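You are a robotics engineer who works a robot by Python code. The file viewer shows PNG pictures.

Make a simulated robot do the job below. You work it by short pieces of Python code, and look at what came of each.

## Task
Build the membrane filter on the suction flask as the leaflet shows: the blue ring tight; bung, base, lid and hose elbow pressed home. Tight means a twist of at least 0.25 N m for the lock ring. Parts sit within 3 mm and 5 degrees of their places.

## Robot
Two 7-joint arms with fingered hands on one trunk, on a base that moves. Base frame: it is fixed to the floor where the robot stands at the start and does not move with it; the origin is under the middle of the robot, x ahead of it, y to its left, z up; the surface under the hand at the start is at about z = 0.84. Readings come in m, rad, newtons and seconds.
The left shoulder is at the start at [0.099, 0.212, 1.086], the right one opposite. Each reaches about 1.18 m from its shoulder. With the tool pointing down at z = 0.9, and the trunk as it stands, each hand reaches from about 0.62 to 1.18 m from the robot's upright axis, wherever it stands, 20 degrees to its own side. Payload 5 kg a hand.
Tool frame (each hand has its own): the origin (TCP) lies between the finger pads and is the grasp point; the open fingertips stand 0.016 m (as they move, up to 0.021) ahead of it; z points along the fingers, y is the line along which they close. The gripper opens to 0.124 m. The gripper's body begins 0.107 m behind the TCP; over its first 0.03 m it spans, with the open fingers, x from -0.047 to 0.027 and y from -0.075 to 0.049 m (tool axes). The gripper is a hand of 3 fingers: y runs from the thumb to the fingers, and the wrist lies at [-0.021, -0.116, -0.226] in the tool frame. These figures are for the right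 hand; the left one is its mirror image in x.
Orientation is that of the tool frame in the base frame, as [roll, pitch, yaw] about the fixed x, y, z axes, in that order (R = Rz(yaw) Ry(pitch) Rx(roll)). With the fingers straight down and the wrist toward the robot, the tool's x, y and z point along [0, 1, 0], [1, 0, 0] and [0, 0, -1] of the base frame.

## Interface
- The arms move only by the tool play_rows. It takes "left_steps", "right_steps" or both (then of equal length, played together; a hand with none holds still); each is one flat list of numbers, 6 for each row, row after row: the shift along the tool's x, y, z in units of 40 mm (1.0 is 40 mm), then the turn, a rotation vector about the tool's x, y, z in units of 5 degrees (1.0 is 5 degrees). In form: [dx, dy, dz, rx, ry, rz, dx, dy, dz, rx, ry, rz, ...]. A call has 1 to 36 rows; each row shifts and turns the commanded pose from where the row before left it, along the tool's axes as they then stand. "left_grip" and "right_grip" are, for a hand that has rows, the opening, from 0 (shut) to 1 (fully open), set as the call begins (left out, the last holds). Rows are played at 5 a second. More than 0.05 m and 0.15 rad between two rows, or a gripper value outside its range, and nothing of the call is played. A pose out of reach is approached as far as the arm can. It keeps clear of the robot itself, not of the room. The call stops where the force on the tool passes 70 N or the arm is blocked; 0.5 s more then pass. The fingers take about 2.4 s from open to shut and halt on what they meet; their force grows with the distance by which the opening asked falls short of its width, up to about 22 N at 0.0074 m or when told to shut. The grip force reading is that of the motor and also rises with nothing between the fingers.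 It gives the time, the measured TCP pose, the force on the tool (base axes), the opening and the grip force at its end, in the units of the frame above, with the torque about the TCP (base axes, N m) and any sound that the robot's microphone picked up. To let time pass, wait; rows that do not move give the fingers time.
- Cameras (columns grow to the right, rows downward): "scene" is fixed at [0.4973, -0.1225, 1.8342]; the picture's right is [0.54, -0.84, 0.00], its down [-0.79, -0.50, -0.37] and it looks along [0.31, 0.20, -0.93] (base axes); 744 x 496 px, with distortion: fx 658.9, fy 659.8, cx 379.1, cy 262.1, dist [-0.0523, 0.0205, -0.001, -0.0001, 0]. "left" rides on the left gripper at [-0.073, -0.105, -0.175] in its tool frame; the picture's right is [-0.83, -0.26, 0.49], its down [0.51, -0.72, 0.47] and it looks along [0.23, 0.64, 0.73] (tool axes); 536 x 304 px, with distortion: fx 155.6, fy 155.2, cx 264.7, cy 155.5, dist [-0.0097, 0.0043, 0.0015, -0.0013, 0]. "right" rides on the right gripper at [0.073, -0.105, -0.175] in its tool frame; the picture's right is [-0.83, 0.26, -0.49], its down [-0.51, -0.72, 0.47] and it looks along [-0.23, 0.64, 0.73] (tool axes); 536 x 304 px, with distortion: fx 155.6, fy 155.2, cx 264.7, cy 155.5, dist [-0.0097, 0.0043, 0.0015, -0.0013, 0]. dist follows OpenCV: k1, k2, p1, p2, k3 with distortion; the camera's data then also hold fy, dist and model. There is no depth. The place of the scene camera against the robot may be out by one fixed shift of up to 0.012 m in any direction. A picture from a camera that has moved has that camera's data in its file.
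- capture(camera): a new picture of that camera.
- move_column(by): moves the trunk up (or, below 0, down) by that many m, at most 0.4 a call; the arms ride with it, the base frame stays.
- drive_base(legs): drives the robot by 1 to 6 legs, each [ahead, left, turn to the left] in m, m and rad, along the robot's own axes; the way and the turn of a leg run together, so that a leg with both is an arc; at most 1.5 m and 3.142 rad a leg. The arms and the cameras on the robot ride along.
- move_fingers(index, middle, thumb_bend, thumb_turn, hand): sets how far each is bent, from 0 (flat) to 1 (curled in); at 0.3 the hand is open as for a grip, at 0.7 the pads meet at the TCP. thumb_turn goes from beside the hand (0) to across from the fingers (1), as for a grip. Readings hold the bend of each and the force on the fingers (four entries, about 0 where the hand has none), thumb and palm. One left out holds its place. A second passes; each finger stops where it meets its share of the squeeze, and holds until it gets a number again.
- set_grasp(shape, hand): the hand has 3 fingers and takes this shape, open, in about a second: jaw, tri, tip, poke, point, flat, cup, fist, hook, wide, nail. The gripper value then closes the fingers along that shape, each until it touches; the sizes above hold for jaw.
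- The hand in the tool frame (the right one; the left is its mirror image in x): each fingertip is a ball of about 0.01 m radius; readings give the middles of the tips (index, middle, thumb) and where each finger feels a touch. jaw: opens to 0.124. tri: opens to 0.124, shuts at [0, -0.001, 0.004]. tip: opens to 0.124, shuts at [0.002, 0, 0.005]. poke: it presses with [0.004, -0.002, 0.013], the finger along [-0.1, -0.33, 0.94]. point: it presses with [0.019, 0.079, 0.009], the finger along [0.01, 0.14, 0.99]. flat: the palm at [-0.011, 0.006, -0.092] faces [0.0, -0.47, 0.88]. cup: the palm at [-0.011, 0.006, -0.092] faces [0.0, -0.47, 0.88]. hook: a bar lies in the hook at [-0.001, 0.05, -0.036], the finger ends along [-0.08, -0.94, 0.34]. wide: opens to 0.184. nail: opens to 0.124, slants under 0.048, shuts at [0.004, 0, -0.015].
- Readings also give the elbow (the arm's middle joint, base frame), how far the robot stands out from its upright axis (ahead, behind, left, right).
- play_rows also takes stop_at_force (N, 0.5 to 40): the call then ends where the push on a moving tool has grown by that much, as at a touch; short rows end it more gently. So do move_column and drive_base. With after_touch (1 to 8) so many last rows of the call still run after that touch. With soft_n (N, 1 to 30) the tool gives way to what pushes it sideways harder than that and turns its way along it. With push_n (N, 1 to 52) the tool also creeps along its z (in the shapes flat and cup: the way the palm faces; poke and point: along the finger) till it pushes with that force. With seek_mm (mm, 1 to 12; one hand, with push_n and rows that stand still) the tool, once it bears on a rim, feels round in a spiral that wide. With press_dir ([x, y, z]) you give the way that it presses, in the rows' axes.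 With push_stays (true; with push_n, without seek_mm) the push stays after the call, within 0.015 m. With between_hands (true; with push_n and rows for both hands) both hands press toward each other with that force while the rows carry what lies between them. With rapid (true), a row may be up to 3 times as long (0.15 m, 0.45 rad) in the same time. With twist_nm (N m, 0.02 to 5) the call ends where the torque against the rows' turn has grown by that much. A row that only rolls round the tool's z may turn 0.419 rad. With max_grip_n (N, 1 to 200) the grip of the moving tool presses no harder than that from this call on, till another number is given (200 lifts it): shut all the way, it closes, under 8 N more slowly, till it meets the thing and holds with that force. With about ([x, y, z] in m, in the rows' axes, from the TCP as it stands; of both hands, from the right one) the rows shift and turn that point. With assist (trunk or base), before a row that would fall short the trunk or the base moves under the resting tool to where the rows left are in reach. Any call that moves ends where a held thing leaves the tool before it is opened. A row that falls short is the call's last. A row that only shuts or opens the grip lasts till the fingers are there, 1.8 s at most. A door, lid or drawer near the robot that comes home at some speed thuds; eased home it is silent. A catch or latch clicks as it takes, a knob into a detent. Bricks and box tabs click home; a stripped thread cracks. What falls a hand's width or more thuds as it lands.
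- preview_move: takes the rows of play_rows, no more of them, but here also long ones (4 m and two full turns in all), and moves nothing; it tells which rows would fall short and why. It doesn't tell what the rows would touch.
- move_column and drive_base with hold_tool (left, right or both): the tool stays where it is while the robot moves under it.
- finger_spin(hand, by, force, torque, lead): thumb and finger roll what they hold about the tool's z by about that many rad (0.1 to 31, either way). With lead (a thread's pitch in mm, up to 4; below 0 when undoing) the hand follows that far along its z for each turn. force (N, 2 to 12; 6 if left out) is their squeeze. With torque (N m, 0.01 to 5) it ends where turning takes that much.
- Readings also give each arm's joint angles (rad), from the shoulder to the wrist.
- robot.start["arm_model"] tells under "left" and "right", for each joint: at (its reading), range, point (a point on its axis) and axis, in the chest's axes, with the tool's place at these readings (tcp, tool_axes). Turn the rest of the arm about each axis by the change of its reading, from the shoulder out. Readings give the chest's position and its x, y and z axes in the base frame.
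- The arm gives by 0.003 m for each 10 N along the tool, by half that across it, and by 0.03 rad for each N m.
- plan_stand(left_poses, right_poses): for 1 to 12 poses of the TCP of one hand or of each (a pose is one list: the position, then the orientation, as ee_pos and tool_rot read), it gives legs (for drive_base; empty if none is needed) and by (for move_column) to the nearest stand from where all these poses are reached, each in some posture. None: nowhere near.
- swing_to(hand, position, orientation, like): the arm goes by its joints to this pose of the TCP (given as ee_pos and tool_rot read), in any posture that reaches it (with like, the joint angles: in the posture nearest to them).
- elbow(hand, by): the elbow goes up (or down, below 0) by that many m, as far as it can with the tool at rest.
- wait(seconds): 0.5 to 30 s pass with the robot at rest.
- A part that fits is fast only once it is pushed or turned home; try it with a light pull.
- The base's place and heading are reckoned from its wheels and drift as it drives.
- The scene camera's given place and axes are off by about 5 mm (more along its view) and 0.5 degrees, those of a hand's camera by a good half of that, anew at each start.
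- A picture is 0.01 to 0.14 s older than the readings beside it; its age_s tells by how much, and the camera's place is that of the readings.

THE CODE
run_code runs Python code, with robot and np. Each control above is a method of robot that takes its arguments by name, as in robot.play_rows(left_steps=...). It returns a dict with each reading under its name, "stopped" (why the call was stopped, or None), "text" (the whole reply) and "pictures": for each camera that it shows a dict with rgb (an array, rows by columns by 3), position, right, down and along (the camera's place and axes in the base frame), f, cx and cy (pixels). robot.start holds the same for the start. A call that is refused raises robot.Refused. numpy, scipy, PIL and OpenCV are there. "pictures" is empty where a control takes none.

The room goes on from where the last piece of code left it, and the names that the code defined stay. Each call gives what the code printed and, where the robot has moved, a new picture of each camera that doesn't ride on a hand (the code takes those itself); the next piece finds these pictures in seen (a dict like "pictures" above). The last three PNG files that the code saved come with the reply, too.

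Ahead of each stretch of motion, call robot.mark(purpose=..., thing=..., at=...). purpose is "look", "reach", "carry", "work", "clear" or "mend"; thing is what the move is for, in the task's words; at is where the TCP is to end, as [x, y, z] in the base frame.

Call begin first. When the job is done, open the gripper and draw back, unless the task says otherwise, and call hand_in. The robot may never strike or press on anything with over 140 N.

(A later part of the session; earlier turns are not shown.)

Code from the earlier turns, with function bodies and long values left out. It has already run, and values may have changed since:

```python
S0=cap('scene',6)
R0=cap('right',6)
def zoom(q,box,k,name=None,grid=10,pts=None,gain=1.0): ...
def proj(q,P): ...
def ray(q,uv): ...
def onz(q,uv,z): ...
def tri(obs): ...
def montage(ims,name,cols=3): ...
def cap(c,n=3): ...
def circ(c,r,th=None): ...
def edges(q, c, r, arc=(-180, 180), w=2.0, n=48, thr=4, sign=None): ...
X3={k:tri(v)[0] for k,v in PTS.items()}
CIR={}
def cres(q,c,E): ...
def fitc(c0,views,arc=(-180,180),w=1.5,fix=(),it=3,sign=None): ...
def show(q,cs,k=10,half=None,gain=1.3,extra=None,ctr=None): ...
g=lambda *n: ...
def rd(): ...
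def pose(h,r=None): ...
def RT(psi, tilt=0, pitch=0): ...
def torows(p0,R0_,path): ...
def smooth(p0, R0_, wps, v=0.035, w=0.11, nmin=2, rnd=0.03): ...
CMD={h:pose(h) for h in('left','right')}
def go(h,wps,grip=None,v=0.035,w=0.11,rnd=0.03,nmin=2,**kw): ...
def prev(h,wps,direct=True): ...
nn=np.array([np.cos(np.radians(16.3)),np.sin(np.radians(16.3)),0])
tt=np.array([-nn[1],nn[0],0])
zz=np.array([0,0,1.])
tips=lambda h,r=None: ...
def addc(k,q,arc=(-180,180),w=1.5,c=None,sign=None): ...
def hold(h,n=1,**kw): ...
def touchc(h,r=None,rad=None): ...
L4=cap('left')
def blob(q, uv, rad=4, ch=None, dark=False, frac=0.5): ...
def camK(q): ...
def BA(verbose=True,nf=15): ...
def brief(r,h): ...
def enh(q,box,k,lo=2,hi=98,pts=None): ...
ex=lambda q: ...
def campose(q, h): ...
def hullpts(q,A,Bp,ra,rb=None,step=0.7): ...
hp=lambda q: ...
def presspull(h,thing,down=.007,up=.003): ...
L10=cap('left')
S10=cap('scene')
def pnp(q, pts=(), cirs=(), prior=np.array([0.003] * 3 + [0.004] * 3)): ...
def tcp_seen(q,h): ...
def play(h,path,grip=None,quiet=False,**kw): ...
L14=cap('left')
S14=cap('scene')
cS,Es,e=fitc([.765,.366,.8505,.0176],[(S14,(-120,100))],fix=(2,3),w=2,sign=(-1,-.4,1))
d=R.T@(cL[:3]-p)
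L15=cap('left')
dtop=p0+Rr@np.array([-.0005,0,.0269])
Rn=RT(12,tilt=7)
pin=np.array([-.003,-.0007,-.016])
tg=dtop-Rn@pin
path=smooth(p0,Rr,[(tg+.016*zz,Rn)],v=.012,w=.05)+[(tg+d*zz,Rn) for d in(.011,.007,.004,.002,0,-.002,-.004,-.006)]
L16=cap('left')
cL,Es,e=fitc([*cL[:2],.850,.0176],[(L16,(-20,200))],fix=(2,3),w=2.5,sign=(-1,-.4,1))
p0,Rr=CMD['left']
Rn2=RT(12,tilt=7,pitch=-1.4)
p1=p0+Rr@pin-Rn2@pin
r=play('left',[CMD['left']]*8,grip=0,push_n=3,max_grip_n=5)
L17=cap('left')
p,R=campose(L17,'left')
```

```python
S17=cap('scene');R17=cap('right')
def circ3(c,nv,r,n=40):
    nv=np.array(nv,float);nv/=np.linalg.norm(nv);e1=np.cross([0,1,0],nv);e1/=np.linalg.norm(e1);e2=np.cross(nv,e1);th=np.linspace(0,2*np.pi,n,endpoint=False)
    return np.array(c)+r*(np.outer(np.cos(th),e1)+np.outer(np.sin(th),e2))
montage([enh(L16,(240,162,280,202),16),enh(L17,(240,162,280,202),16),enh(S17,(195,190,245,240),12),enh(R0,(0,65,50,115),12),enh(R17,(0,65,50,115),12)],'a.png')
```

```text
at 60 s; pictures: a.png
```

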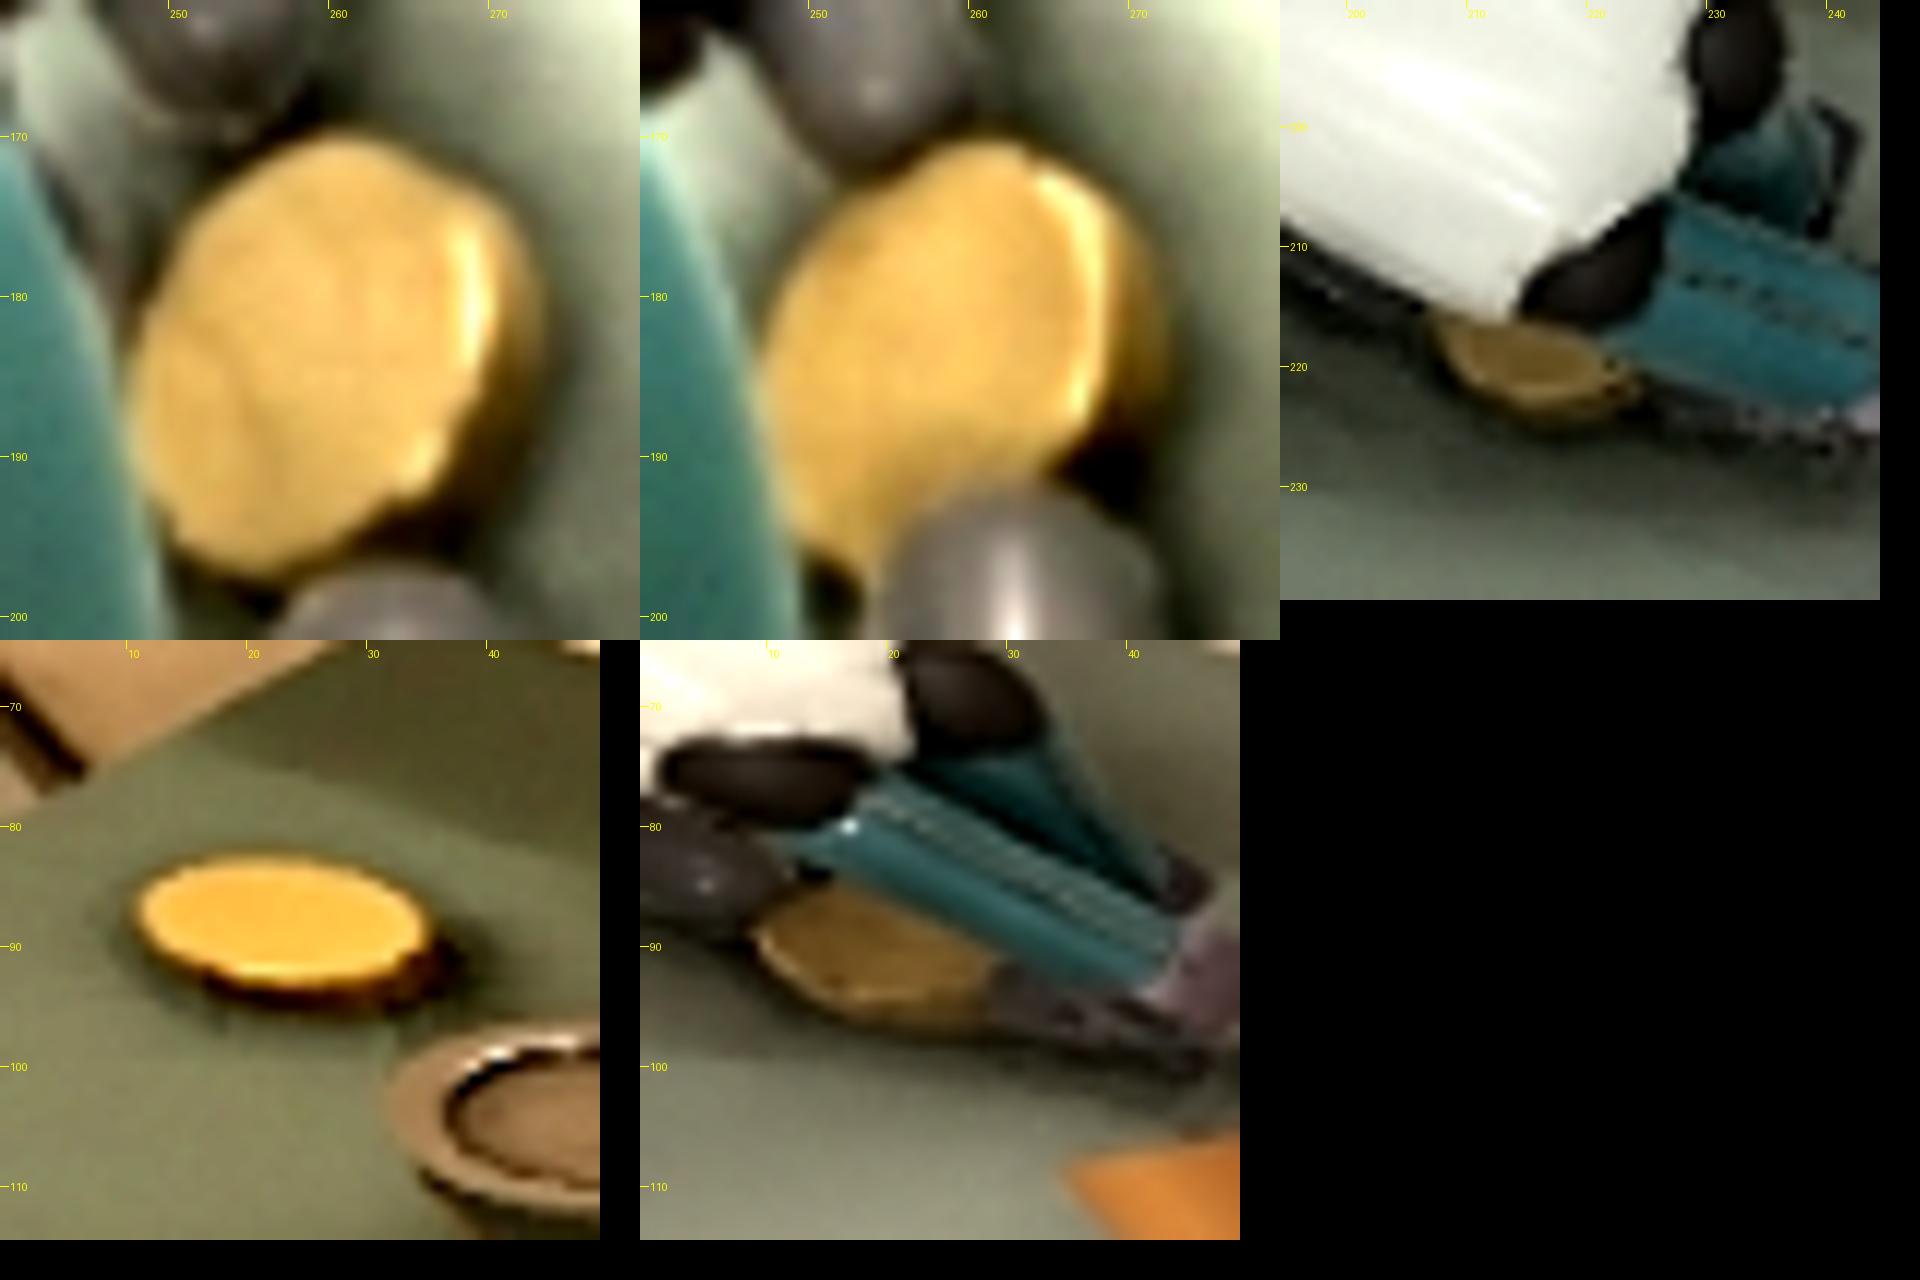

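```python
robot.mark(purpose='carry',thing='support disc',at=[.806,-.052,1.025])
p,R=CMD['left'];R=Rn2;CMD['left']=(p,R)
r=play('left',[(p+d*zz,R) for d in(.004,.009,.013,.014,.014)])
L18=cap('left');R18=cap('right');S18=cap('scene')
montage([enh(L17,(240,162,280,202),16),enh(L18,(240,162,280,202),16),enh(R18,(0,65,50,115),12)],'a.png')
```

```text
left t 61.2 | p [0.7667 0.3661 0.8485] rpy [179.   -7.   11.9] F [0.2, 0.0, -0.5] T [-0.01, -0.04, 0.02] w 0.0308 gf 3.3
   tips [[-0.0041, 0.0244, -0.0139], [0.0132, -0.0042, -0.0642], [-0.0022, -0.028, -0.0168]] ff [3.0, 0.0, 0.0, 0.0, 3.1, 0.1] touch [[-0.003, 0.0162, -0.0127], None, [-0.0021, -0.0193, -0.0142]]
   NOTE ["left joints allow a turn about the tool's z of: [2.269, -3.491]"]
at 61 s; pictures: scene, a.png
```

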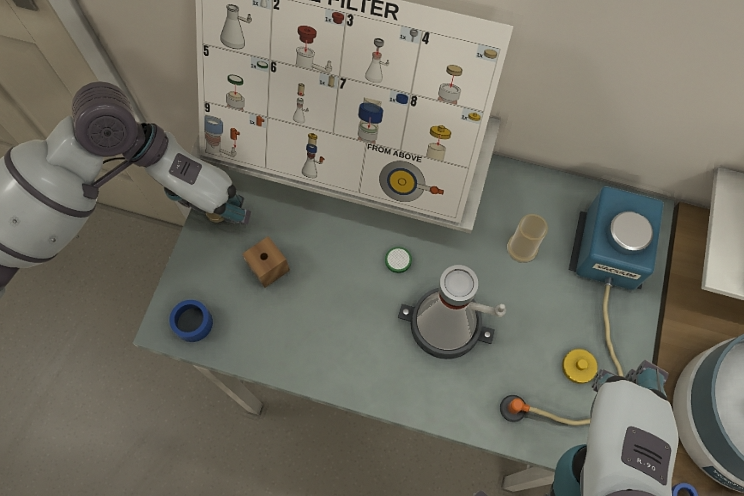

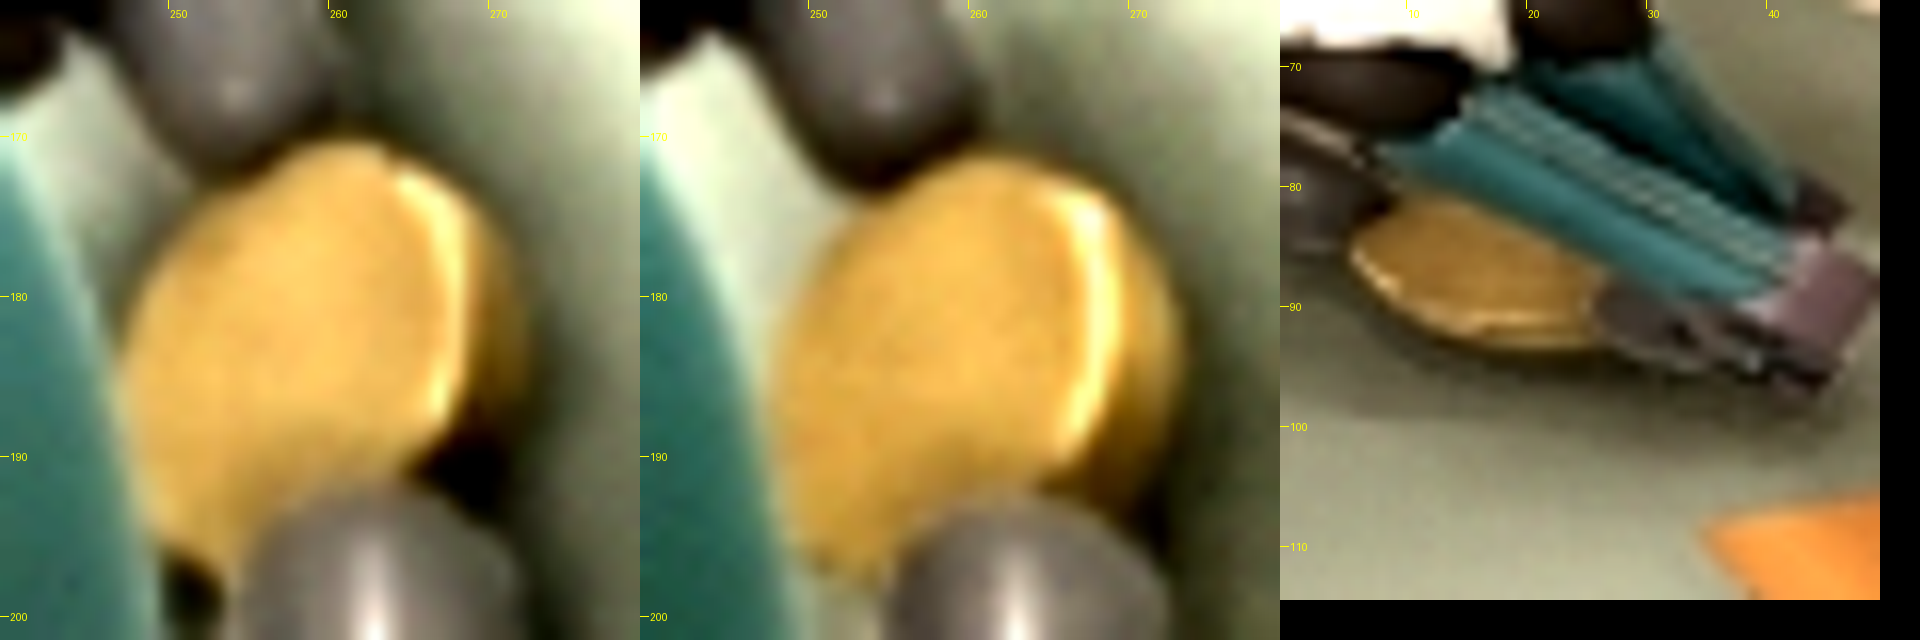

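```python
NT=lambda n,t,z:n*nn+t*tt+z*zz
r=go('left',[(NT(.825,.135,.89),None),(NT(.805,.07,.925),None),(NT(.79,-.07,.95),None)],v=.03,rnd=.015)
T=r['left_touch']
ok=T[0] is not None and T[2] is not None and T[0][2]<-.0105 and T[2][2]<-.0125
print(ok)
if ok:
    AX=np.array([.8026,-.0508,0]);dt=np.array([-.001,-.0015,-.0135])
    hv=AX+[0,0,1.050]-Rn2@dt
    r=go('left',[(NT(.775,-.135,1.035),None),(hv+.015*zz+.04*tt,None),(hv,None)],v=.03,rnd=.015)
    L19=cap('left');R19=cap('right');S19=cap('scene')
    p,R=campose(L19,'left');dc=p+R@dt;print(p,dc)
    cs=[np.r_[dc,.0176],np.r_[AX[:2],1.032,.025]]
    montage([show(L19,cs,11,28,gain=1.4),show(S19,cs,11,28,gain=1.4),show(R19,cs,15,20,gain=1.1)],'a.png')
```

```text
left t 63.9 | p [0.78   0.1549 0.9481] rpy [178.8  -6.9  12. ] F [0.8, -0.1, 0.0] T [0.01, -0.01, -0.01] w 0.0308 gf 2.9
   tips [[-0.0041, 0.0244, -0.0139], [0.0132, -0.0042, -0.0642], [-0.0022, -0.028, -0.0168]] ff [3.0, 0.0, 0.0, 0.1, 3.0, 0.0] touch [[-0.0031, 0.0171, -0.0121], None, [-0.0017, -0.018, -0.0141]]
   NOTE ["left joints allow a turn about the tool's z of: [2.618, -3.316]"]
True
left t 66.4 | p [ 0.8072 -0.0552  1.0349] rpy [178.8  -6.9  11.9] F [-0.3, 0.6, -1.2] T [-0.01, -0.04, 0.02] w 0.0308 gf 3.3
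   tips [[-0.0041, 0.0244, -0.0139], [0.0132, -0.0042, -0.0642], [-0.0022, -0.028, -0.0168]] ff [2.9, 0.1, 0.0, 0.0, 2.9, 0.0] touch [[-0.0018, 0.0168, -0.0128], None, [-0.0022, -0.0192, -0.0143]]
   NOTE ["left joints allow a turn about the tool's z of: [2.443, -3.665]"]
[ 0.8062 -0.0559  1.036 ] [ 0.8033 -0.0547  1.0492]
at 66 s; pictures: scene, a.png
```

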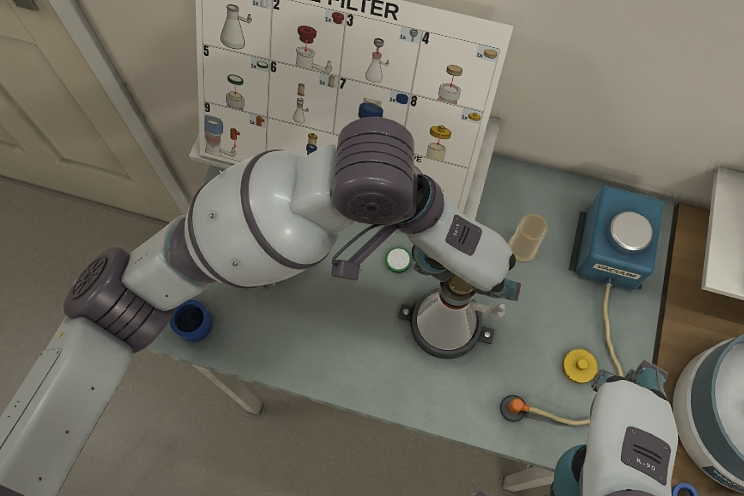

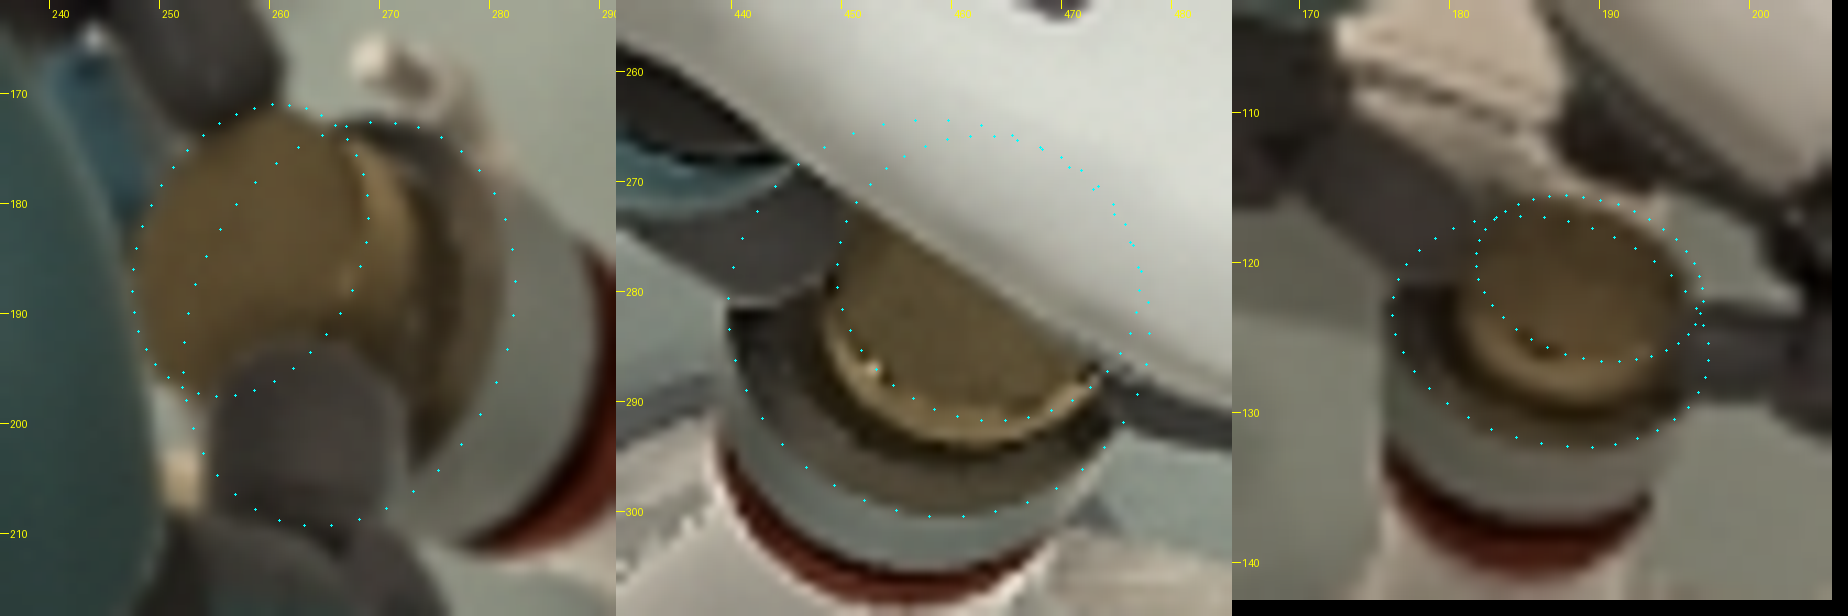

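```python
def cres3(q,c,nv,r,E):
    C,d=ray(q,E[:,:2]);nv=nv/np.linalg.norm(nv)
    P=C+d*(((c-C)@nv)/(d@nv))[:,None]
    return (np.linalg.norm(P-c,axis=1)-r)*E[:,2]
def getE(q,c,arc,w=1.5,sign=None,fix=(2,3)):
    return fitc(c,[(q,arc)],fix=fix,w=w,sign=sign)[1][0][1]
BT=np.array([.8024,-.0506,1.032,.025]);BB=np.array([.8024,-.0506,1.0112,.025])
L19['d']=np.zeros(6)
pts=[(X3[k],blob(L19,proj(L19,X3[k])[0],rad)) for k,rad in(('scrR',3.5),('scrL',4),('nip',2.5))]
print([(np.round(u,1),proj(L19,P)[0].round(1)) for P,u in pts])
Eb=edges(L19,BB[:3],.025,(-45,50),w=2);Et=edges(L19,BT[:3],.025,(-25,95),w=2)
Em=getE(L19,CIR['memb_i'],(-180,180),w=2.5);El=getE(L19,CIR['lid_t'],(70,290),w=2)
print(pnp(L19,pts[1:],[(BB,Eb),(BT,Et),(CIR['memb_i'],Em),(CIR['lid_t'],El)]),tcp_seen(L19,'left')[0])
print([np.round(cres(L19,c,E).mean(),2) for c,E in((BB,Eb),(BT,Et))])
d0=np.array([.8028,-.0535,1.049,.0176])
cb,Es,e=fitc([.8028,-.0535,1.040,.0176],[(S19,(-75,50)),(R19,(-70,50)),(L19,(10,70))],fix=(3,),w=1.2,sign=(-1,-.7,-.3));print('bottom',cb,e)
ct,Es2,e=fitc(d0,[(R19,(130,200)),(L19,(150,240))],fix=(3,),w=1.2);print('top',ct,e)
cs=[cb,np.r_[cb[:2],cb[2]+.0095,.0176],BT]
montage([enh(L19,(240,164,288,212),13,pts=[proj(L19,circ(c[:3],c[3])) for c in cs]),enh(S19,(436,262,484,310),13,hi=80,pts=[proj(S19,circ(c[:3],c[3])) for c in cs]),enh(R19,(172,110,202,140),20,hi=80,pts=[proj(R19,circ(c[:3],c[3])) for c in cs])],'a.png')
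```

```text
[(array([302.1, 186.9]), array([302. , 187.8])), (array([334.2, 244.4]), array([334.3, 244.8])), (array([269. , 166.5]), array([269.5, 166.9]))]
(array([ 0.0017,  0.    ,  0.0003,  0.0034,  0.0021, -0.003 ]), array([-0.6, -1.1, -0.2, -0.6])) [ 0.8057 -0.0553  1.0349]
[np.float64(0.34), np.float64(-0.17)]
bottom [ 0.8041 -0.053   1.0365  0.0176] [0.14, 0.28, 0.23]
top [ 0.7976 -0.047   1.0566  0.0176] [0.56, 0.32]
at 66 s; pictures: a.png
```

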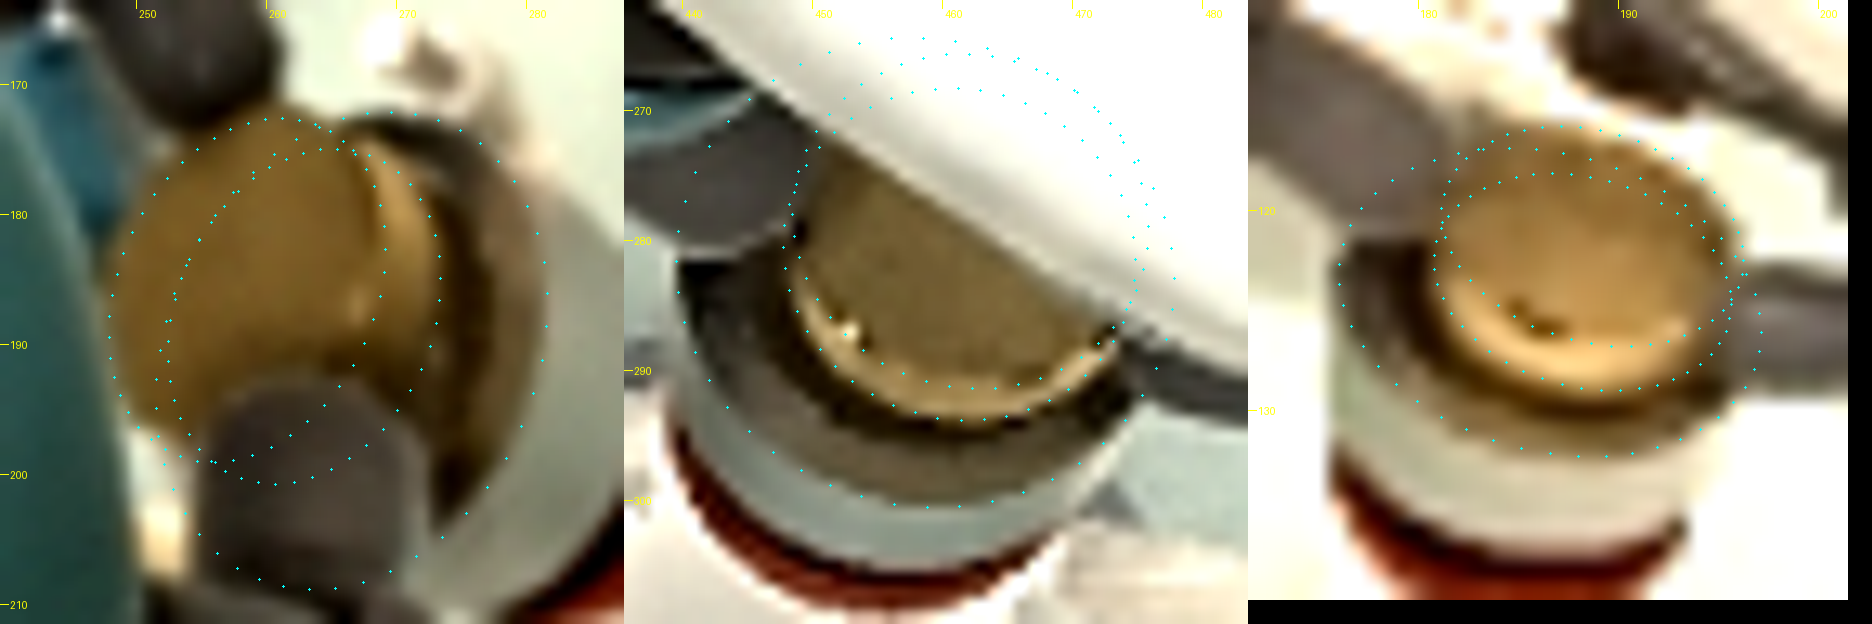

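```python
p,R=CMD['left'];p1=p+np.array([-.0008,.0023,0])
path=[(p+(p1-p)*.6-.001*zz,R),(p1-.0025*zz,R)]+[(p1-d*zz,R) for d in np.arange(.004,.0131,.0015)]
r=play('left',path,stop_at_force=1.5)
L20=cap('left');R20=cap('right');S20=cap('scene')
p,R=campose(L20,'left');dc=p+R@dt;print(p,dc)
cs=[BT,np.r_[BT[:3],.0176]]
montage([enh(L20,(240,164,288,212),13,pts=[proj(L20,circ(c[:3],c[3])) for c in cs]),enh(S20,(436,262,484,310),13,hi=80,pts=[proj(S20,circ(c[:3],c[3])) for c in cs]),enh(R20,(172,110,202,140),20,hi=80,pts=[proj(R20,circ(c[:3],c[3])) for c in cs])],'a.png')
```

```text
left t 68.4 | p [ 0.806  -0.0494  1.0292] rpy [178.7  -6.8  11.9] F [-0.3, -0.3, 1.7] T [0.02, 0.02, 0.02] w 0.0312 gf 3.2
   tips [[-0.0032, 0.0246, -0.0148], [0.0132, -0.0042, -0.0642], [-0.0022, -0.028, -0.0168]] ff [4.2, 0.1, 0.1, 0.0, 3.1, 0.0] touch [[-0.0037, 0.0163, -0.0108], None, [-0.0029, -0.0188, -0.0141]]
   NOTE ["left joints allow a turn about the tool's z of: [2.443, -3.665]", "stopped in row 7 (left hand): the force on the tool changed by as much as was asked; the commanded pose now lies on the row's line, as far along as the tool got"]
[ 0.8057 -0.0509  1.0295] [ 0.8028 -0.0497  1.0427]
at 68 s; pictures: scene, a.png
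```

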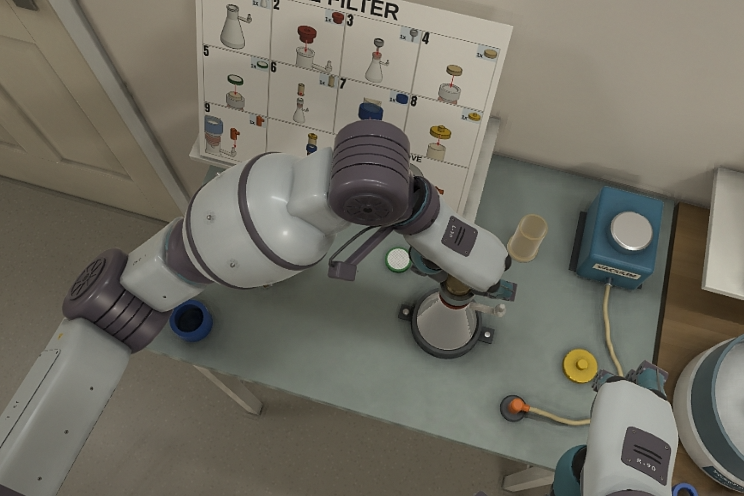

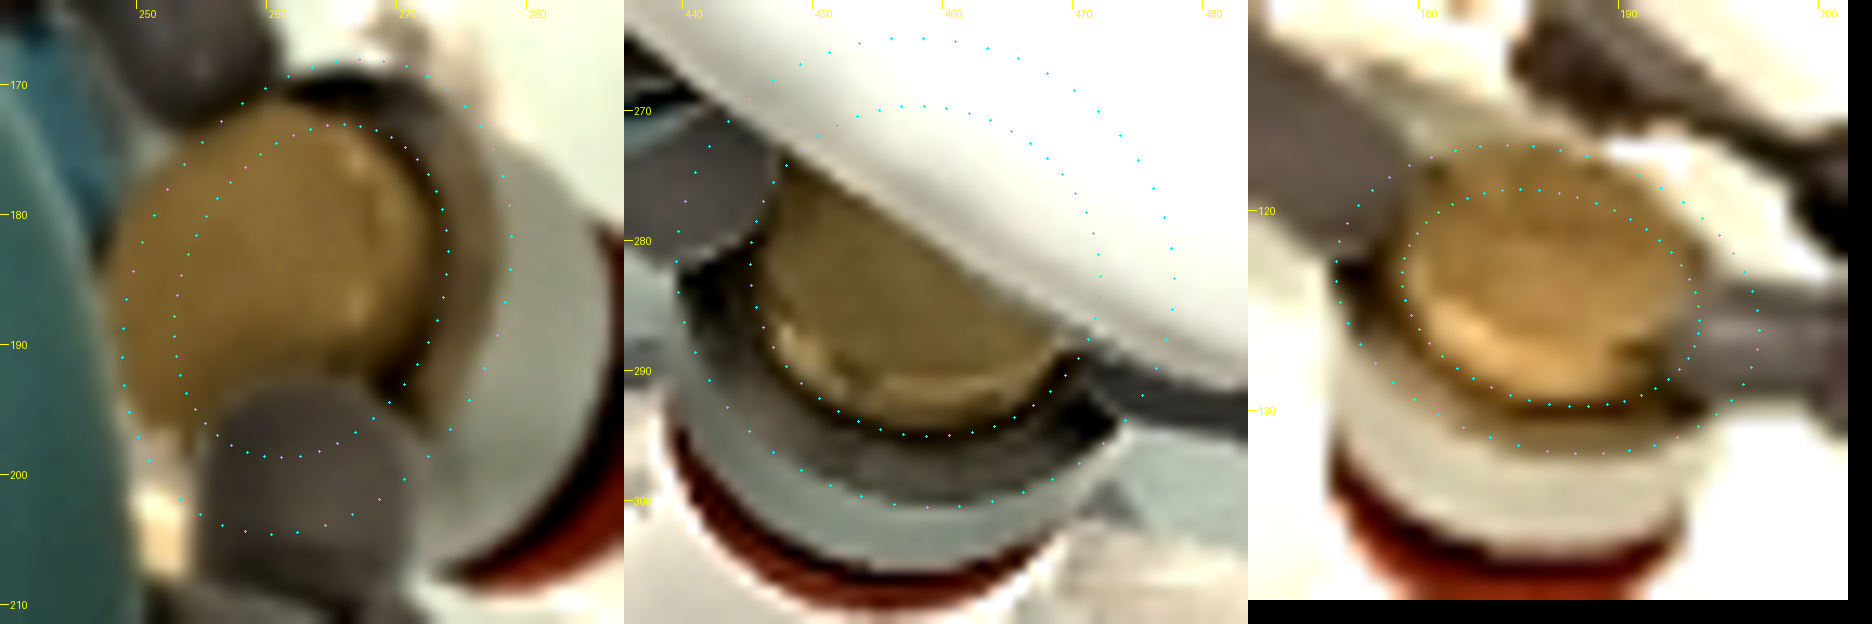

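```python
L20['d']=np.zeros(6)
Eb=edges(L20,BB[:3],.025,(-45,50),w=2);Et=edges(L20,BT[:3],.025,(-25,95),w=2)
print(pnp(L20,[],[(BB,Eb),(BT,Et)]))
for vs in([(S20,(-80,55))],[(R20,(-80,50))],[(L20,(0,80))],[(S20,(-80,55)),(R20,(-80,50)),(L20,(0,80))]):
    print(vs[0][0]['cam'],len(vs),fitc([.8028,-.0503,1.033,.0174],vs,fix=(2,3),w=1.2,sign=(-1,-.7,-.3))[::2])
print('base',fitc(BT,[(S20,(-80,60))],fix=(2,3),w=1.0)[::2],fitc([*BT[:3],.0192],[(S10,(-180,180))],fix=(2,),w=.8)[::2])
```

```text
(array([ 0.0016,  0.0009,  0.004 , -0.0009,  0.002 , -0.0005]), array([], dtype=float64))
scene 1 (array([ 0.8026, -0.0503,  1.033 ,  0.0174]), [0.38])
right 1 (array([ 0.8027, -0.05  ,  1.033 ,  0.0174]), [0.12])
left 1 (array([ 0.8037, -0.0511,  1.033 ,  0.0174]), [0.25])
scene 3 (array([ 0.8029, -0.0503,  1.033 ,  0.0174]), [0.4, 0.14, 0.54])
base (array([ 0.8026, -0.0506,  1.032 ,  0.025 ]), [0.13]) (array([ 0.8021, -0.0507,  1.032 ,  0.0197]), [0.11])
at 68 s; pictures: none, as the robot has not moved
```

```python
robot.mark(purpose='clear',thing='support disc',at=[.806,-.05,1.06])
r=hold('left',3,grip=.0475/.124)
L21=cap('left');R21=cap('right');S21=cap('scene')
cs=[BT,np.r_[BT[:2],1.0385,.0176]]
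Eb=edges(L21,BB[:3],.025,(-45,50),w=2);Et=edges(L21,BT[:3],.025,(-25,95),w=2);pnp(L21,[],[(BB,Eb),(BT,Et)])
montage([enh(L21,(240,164,288,212),13,pts=[proj(L21,circ(c[:3],c[3])) for c in cs]),enh(S21,(436,262,484,310),13,hi=80,pts=[proj(S21,circ(c[:3],c[3])) for c in cs]),enh(R21,(172,110,202,140),20,hi=80,pts=[proj(R21,circ(c[:3],c[3])) for c in cs])],'a.png')
```

```text
left t 69.9 | p [ 0.806  -0.0493  1.0289] rpy [178.7  -6.9  11.9] F [0.17, -0.09, 0.4] T [0.04, 0.0, -0.04] w 0.0482 gf 0.1
   tips [[-0.0035, 0.0346, -0.0153], [0.0133, -0.0057, -0.0569], [-0.003, -0.0345, -0.0158]] ff [0.0, 0.0, 0.0, 0.0, 0.1, 0.1] touch None
   NOTE ["left joints allow a turn about the tool's z of: [2.443, -3.665]"]
at 70 s; pictures: scene, a.png
```

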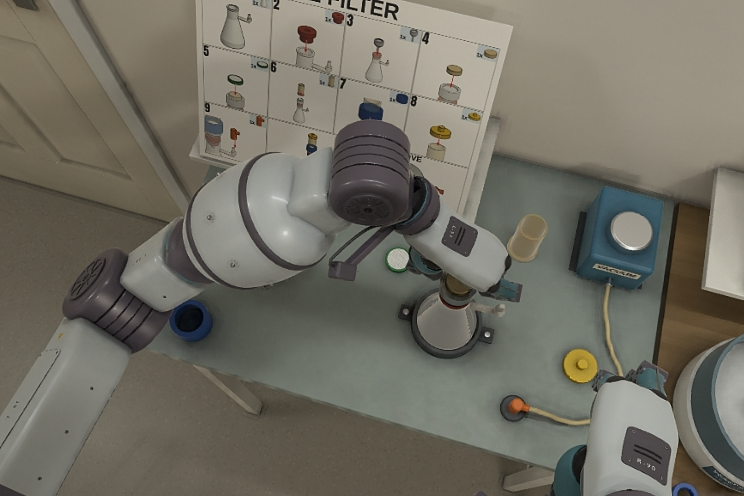

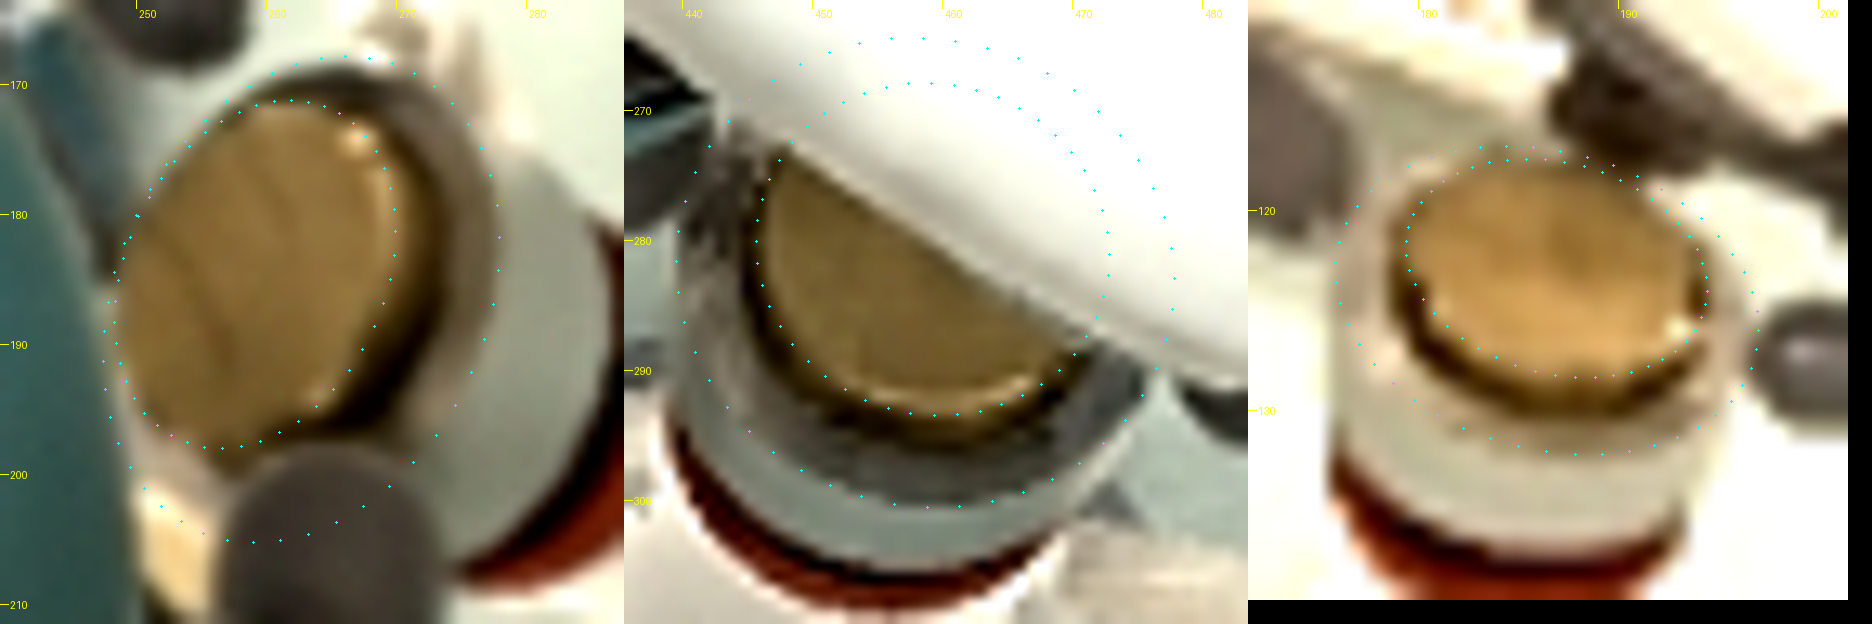

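```python
pa=tcp_seen(L21,'left')[0];print(pa,CMD['left'][0])
CMD['left']=(np.array([.8057,-.0503,1.029]),CMD['left'][1])
M=CIR['memb_i'][:3].copy();Rm=RT(14,tilt=7,pitch=-2.3);pin=np.array([-.0033,-.0005,-.0155])
tg=np.r_[M[:2],.851]-Rm@pin;print(tg,tg@nn,tg@tt)
robot.mark(purpose='reach',thing='membrane',at=tg.tolist())
p,R=CMD['left']
r=go('left',[(p+.028*zz,None),(NT(.80,-.185,1.06),Rm),(NT(.828,-.155,1.0),None),(NT(.833,-.165,.90),None),(NT(.838,tg@tt,.858),None)],v=.03,rnd=.015)
L22=cap('left');S22=cap('scene');R22=cap('right')
p,R=campose(L22,'left');print(p,CMD['left'][0])
cL,Es,e=fitc(CIR['memb_i'],[(L22,(-20,220))],fix=(2,3),w=2.5,sign=(-1,-.7,-1));print(cL,e,R.T@(cL[:3]-p))
zoom(L22,(170,30,380,250),5,'a.png',gain=1.4,pts=[proj(L22,circ(cL[:3],cL[3]))])
montage([show(S22,[BT,np.r_[BT[:2],1.038,.0176]],12,25,gain=1.2),show(L10,[CIR['memb_i']],25,12,gain=1.2),show(L4,[CIR['memb_i']],15,20,gain=1.2)],'b.png')
```

```text
[ 0.8069 -0.053   1.025 ] [ 0.806  -0.0494  1.0292]
[0.8597 0.0684 0.8361] 0.8442924274881074 -0.17564466695545444
left t 73.2 | p [0.8519 0.0684 0.8558] rpy [177.9  -6.8  13.8] F [-0.1, 0.6, -0.1] T [0.03, -0.01, 0.0] w 0.0483 gf 0.0
   tips [[-0.0035, 0.0346, -0.0153], [0.0133, -0.0057, -0.0569], [-0.003, -0.0345, -0.0158]] ff [0.0, 0.0, 0.0, 0.0, 0.0, 0.1] touch None
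   NOTE ["left joints allow a turn about the tool's z of: [2.443, -3.316]"]
[0.8503 0.0665 0.8589] [0.8536 0.0666 0.858 ]
[0.8539 0.0671 0.8488 0.0182] [0.09] [ 0.0024 -0.0001  0.0105]
at 73 s; pictures: scene, a.png, b.png
```

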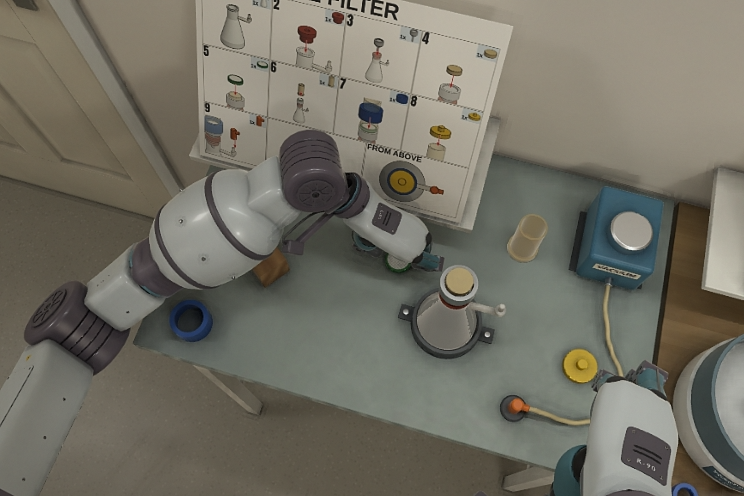

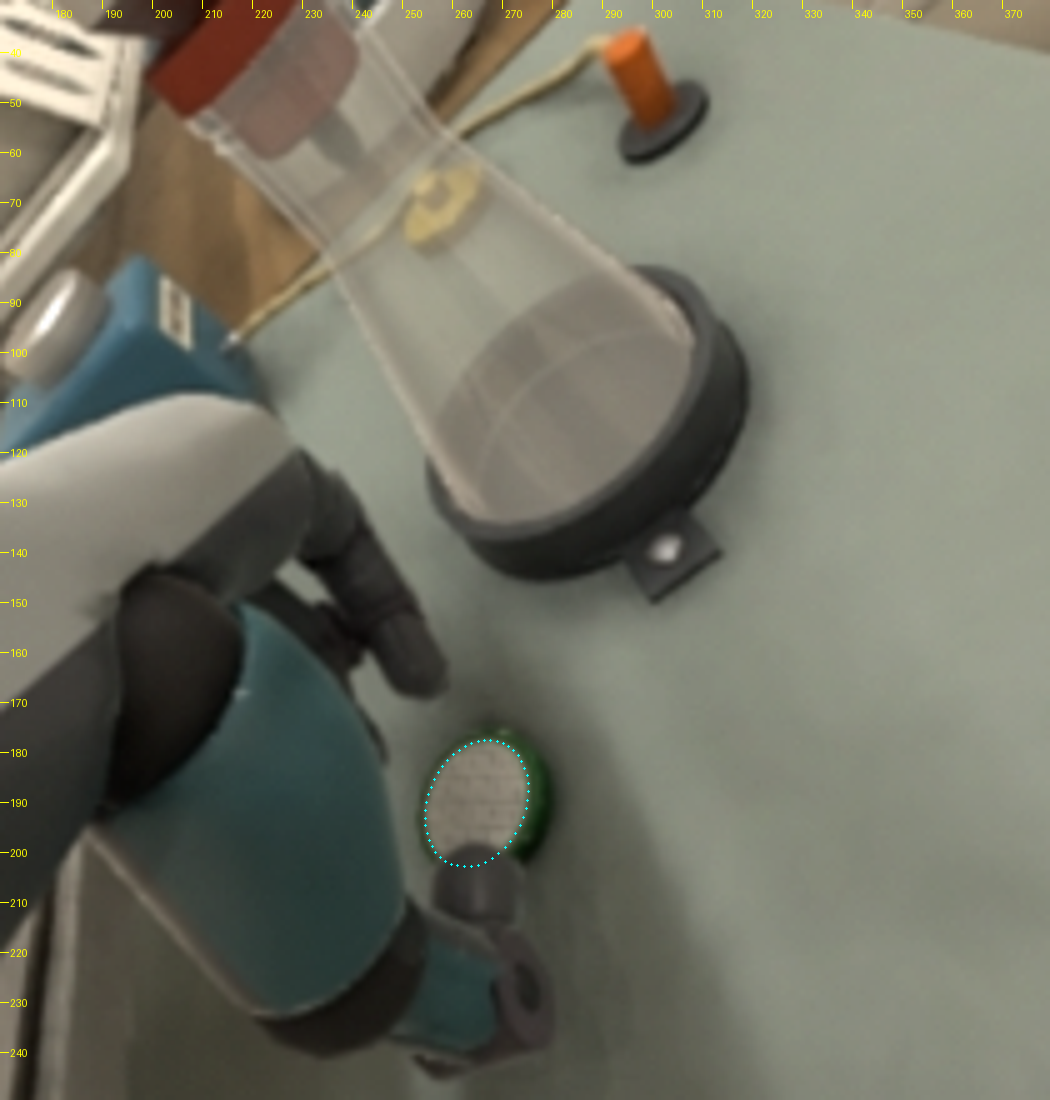

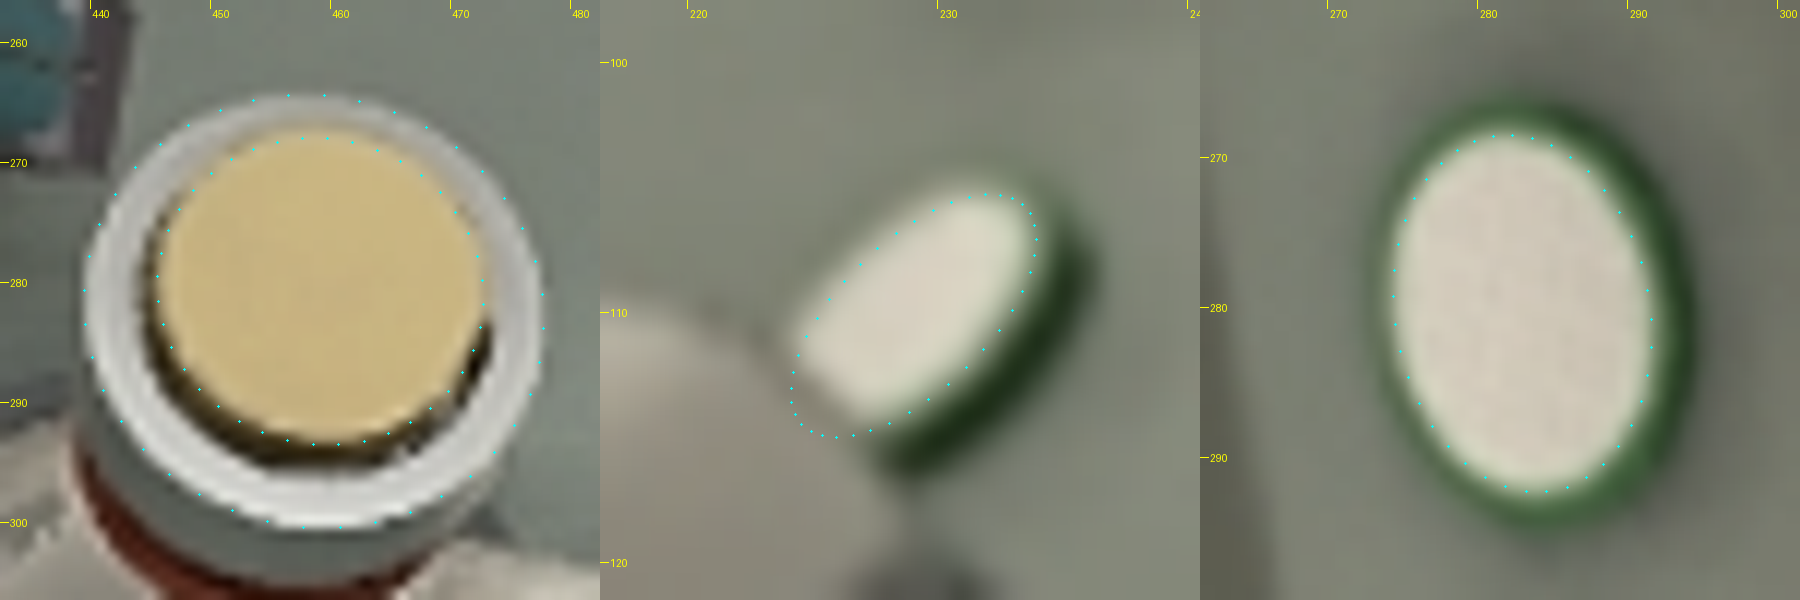

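```python
DT=fitc([.8026,-.0506,1.039,.0176],[(S22,(-180,180)),(R22,(-180,180))],fix=(3,),w=1.0,sign=(-1,-.6,1))[::2];print('disc top',DT)
L22['d']=np.zeros(6)
Em=getE(L22,CIR['memb_i'],(-20,220),w=2.5,sign=(-1,-.7,-1))
us=blob(L22,(303,139.5),4.5)
Ebg=edges(L22,[.8030,-.0511,.989],.023,(-50,50),w=2)
print(pnp(L22,[(X3['scrL'],us),(X3['elb'],(294.3,39))],[(CIR['memb_i'],Em)],prior=np.array([.002]*3+[.002]*3)))
pa,Ra=tcp_seen(L22,'left');print(pa,Ra.T@(M-pa))
for rr_,z_,arc in((.021,.8485,(90,220)),(.021,.841,(-10,50))):
    print(fitc([*M[:2],z_,rr_],[(L22,arc),(L4,(100,260) if z_>.845 else (-50,50)),(S0,(100,260) if z_>.845 else (-50,50))],fix=(0,1,2) if z_>.845 else (0,1,3),w=.9,sign=(1,.3,1))[::2])
```

```text
disc top (array([ 0.8029, -0.0503,  1.0378,  0.0176]), [0.21, 0.26])
(array([-0.0004,  0.0009, -0.0009, -0.    ,  0.0002,  0.0018]), array([-1.6, -0.8, -0.2, -0.3]))
[0.8506 0.0678 0.8593] [0.0025 0.0001 0.0109]
(array([0.8544, 0.0682, 0.8485, 0.0222]), [0.32, 0.43, 0.35])
(array([0.8544, 0.0682, 0.8393, 0.021 ]), [0.3, 0.21, 0.14])
at 73 s; pictures: none, as the robot has not moved
```

```python
CMD['left']=(np.array([.8510,.0678,.8583]),Rm)
p,R=CMD['left']
path=[(p+(tg-p)*np.array([s,s,0])+np.array([0,0,z-p[2]]),Rm) for s,z in((.2,.857),(.5,.854),(.8,.851),(1,.848),(1,.845),(1,.842),(1,.839),(1,.837),(1,.835),(1,.833),(1,.831))]
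r=play('left',path,stop_at_force=2.5)
L23=cap('left');S23=cap('scene');p,R=campose(L23,'left');print(p)
cL,Es,e=fitc(CIR['memb_i'],[(L23,(-180,180))],fix=(2,3),w=2.5,sign=(-1,-.7,-1));print(cL,e,R.T@(cL[:3]-p))
print(fitc(CIR['memb_i'],[(S23,(-60,60))],fix=(2,3),w=1.5,sign=(-1,-.7,-1))[::2])
montage([zoom(L23,(215,140,305,230),8,gain=1.6,pts=[proj(L23,p+np.array(r['left_fingertips'])@R.T),proj(L23,circ(cL[:3],cL[3]))]),zoom(S23,(360,200,480,320),6,gain=1.4)],'a.png')
```

```text
left t 75.8 | p [0.8616 0.0687 0.8352] rpy [177.9  -6.8  13.8] F [0.8, 0.7, 0.2] T [0.01, 0.0, -0.02] w 0.0483 gf 0.0
   tips [[-0.0035, 0.0346, -0.0153], [0.0133, -0.0057, -0.0569], [-0.0033, -0.0335, -0.0163]] ff [0.0, 0.0, 0.0, 0.0, 0.4, 0.0] touch None
   NOTE ["left joints allow a turn about the tool's z of: [2.443, -2.094]", "stopped in row 10 (left hand): the force on the tool changed by as much as was asked; the commanded pose now lies on the row's line, as far along as the tool got"]
[0.8607 0.0677 0.8367]
[0.8542 0.0686 0.8488 0.0182] [0.14] [-0.0046 -0.0019 -0.0128]
(array([0.8545, 0.0683, 0.8488, 0.0182]), [0.11])
at 76 s; pictures: scene, a.png
```

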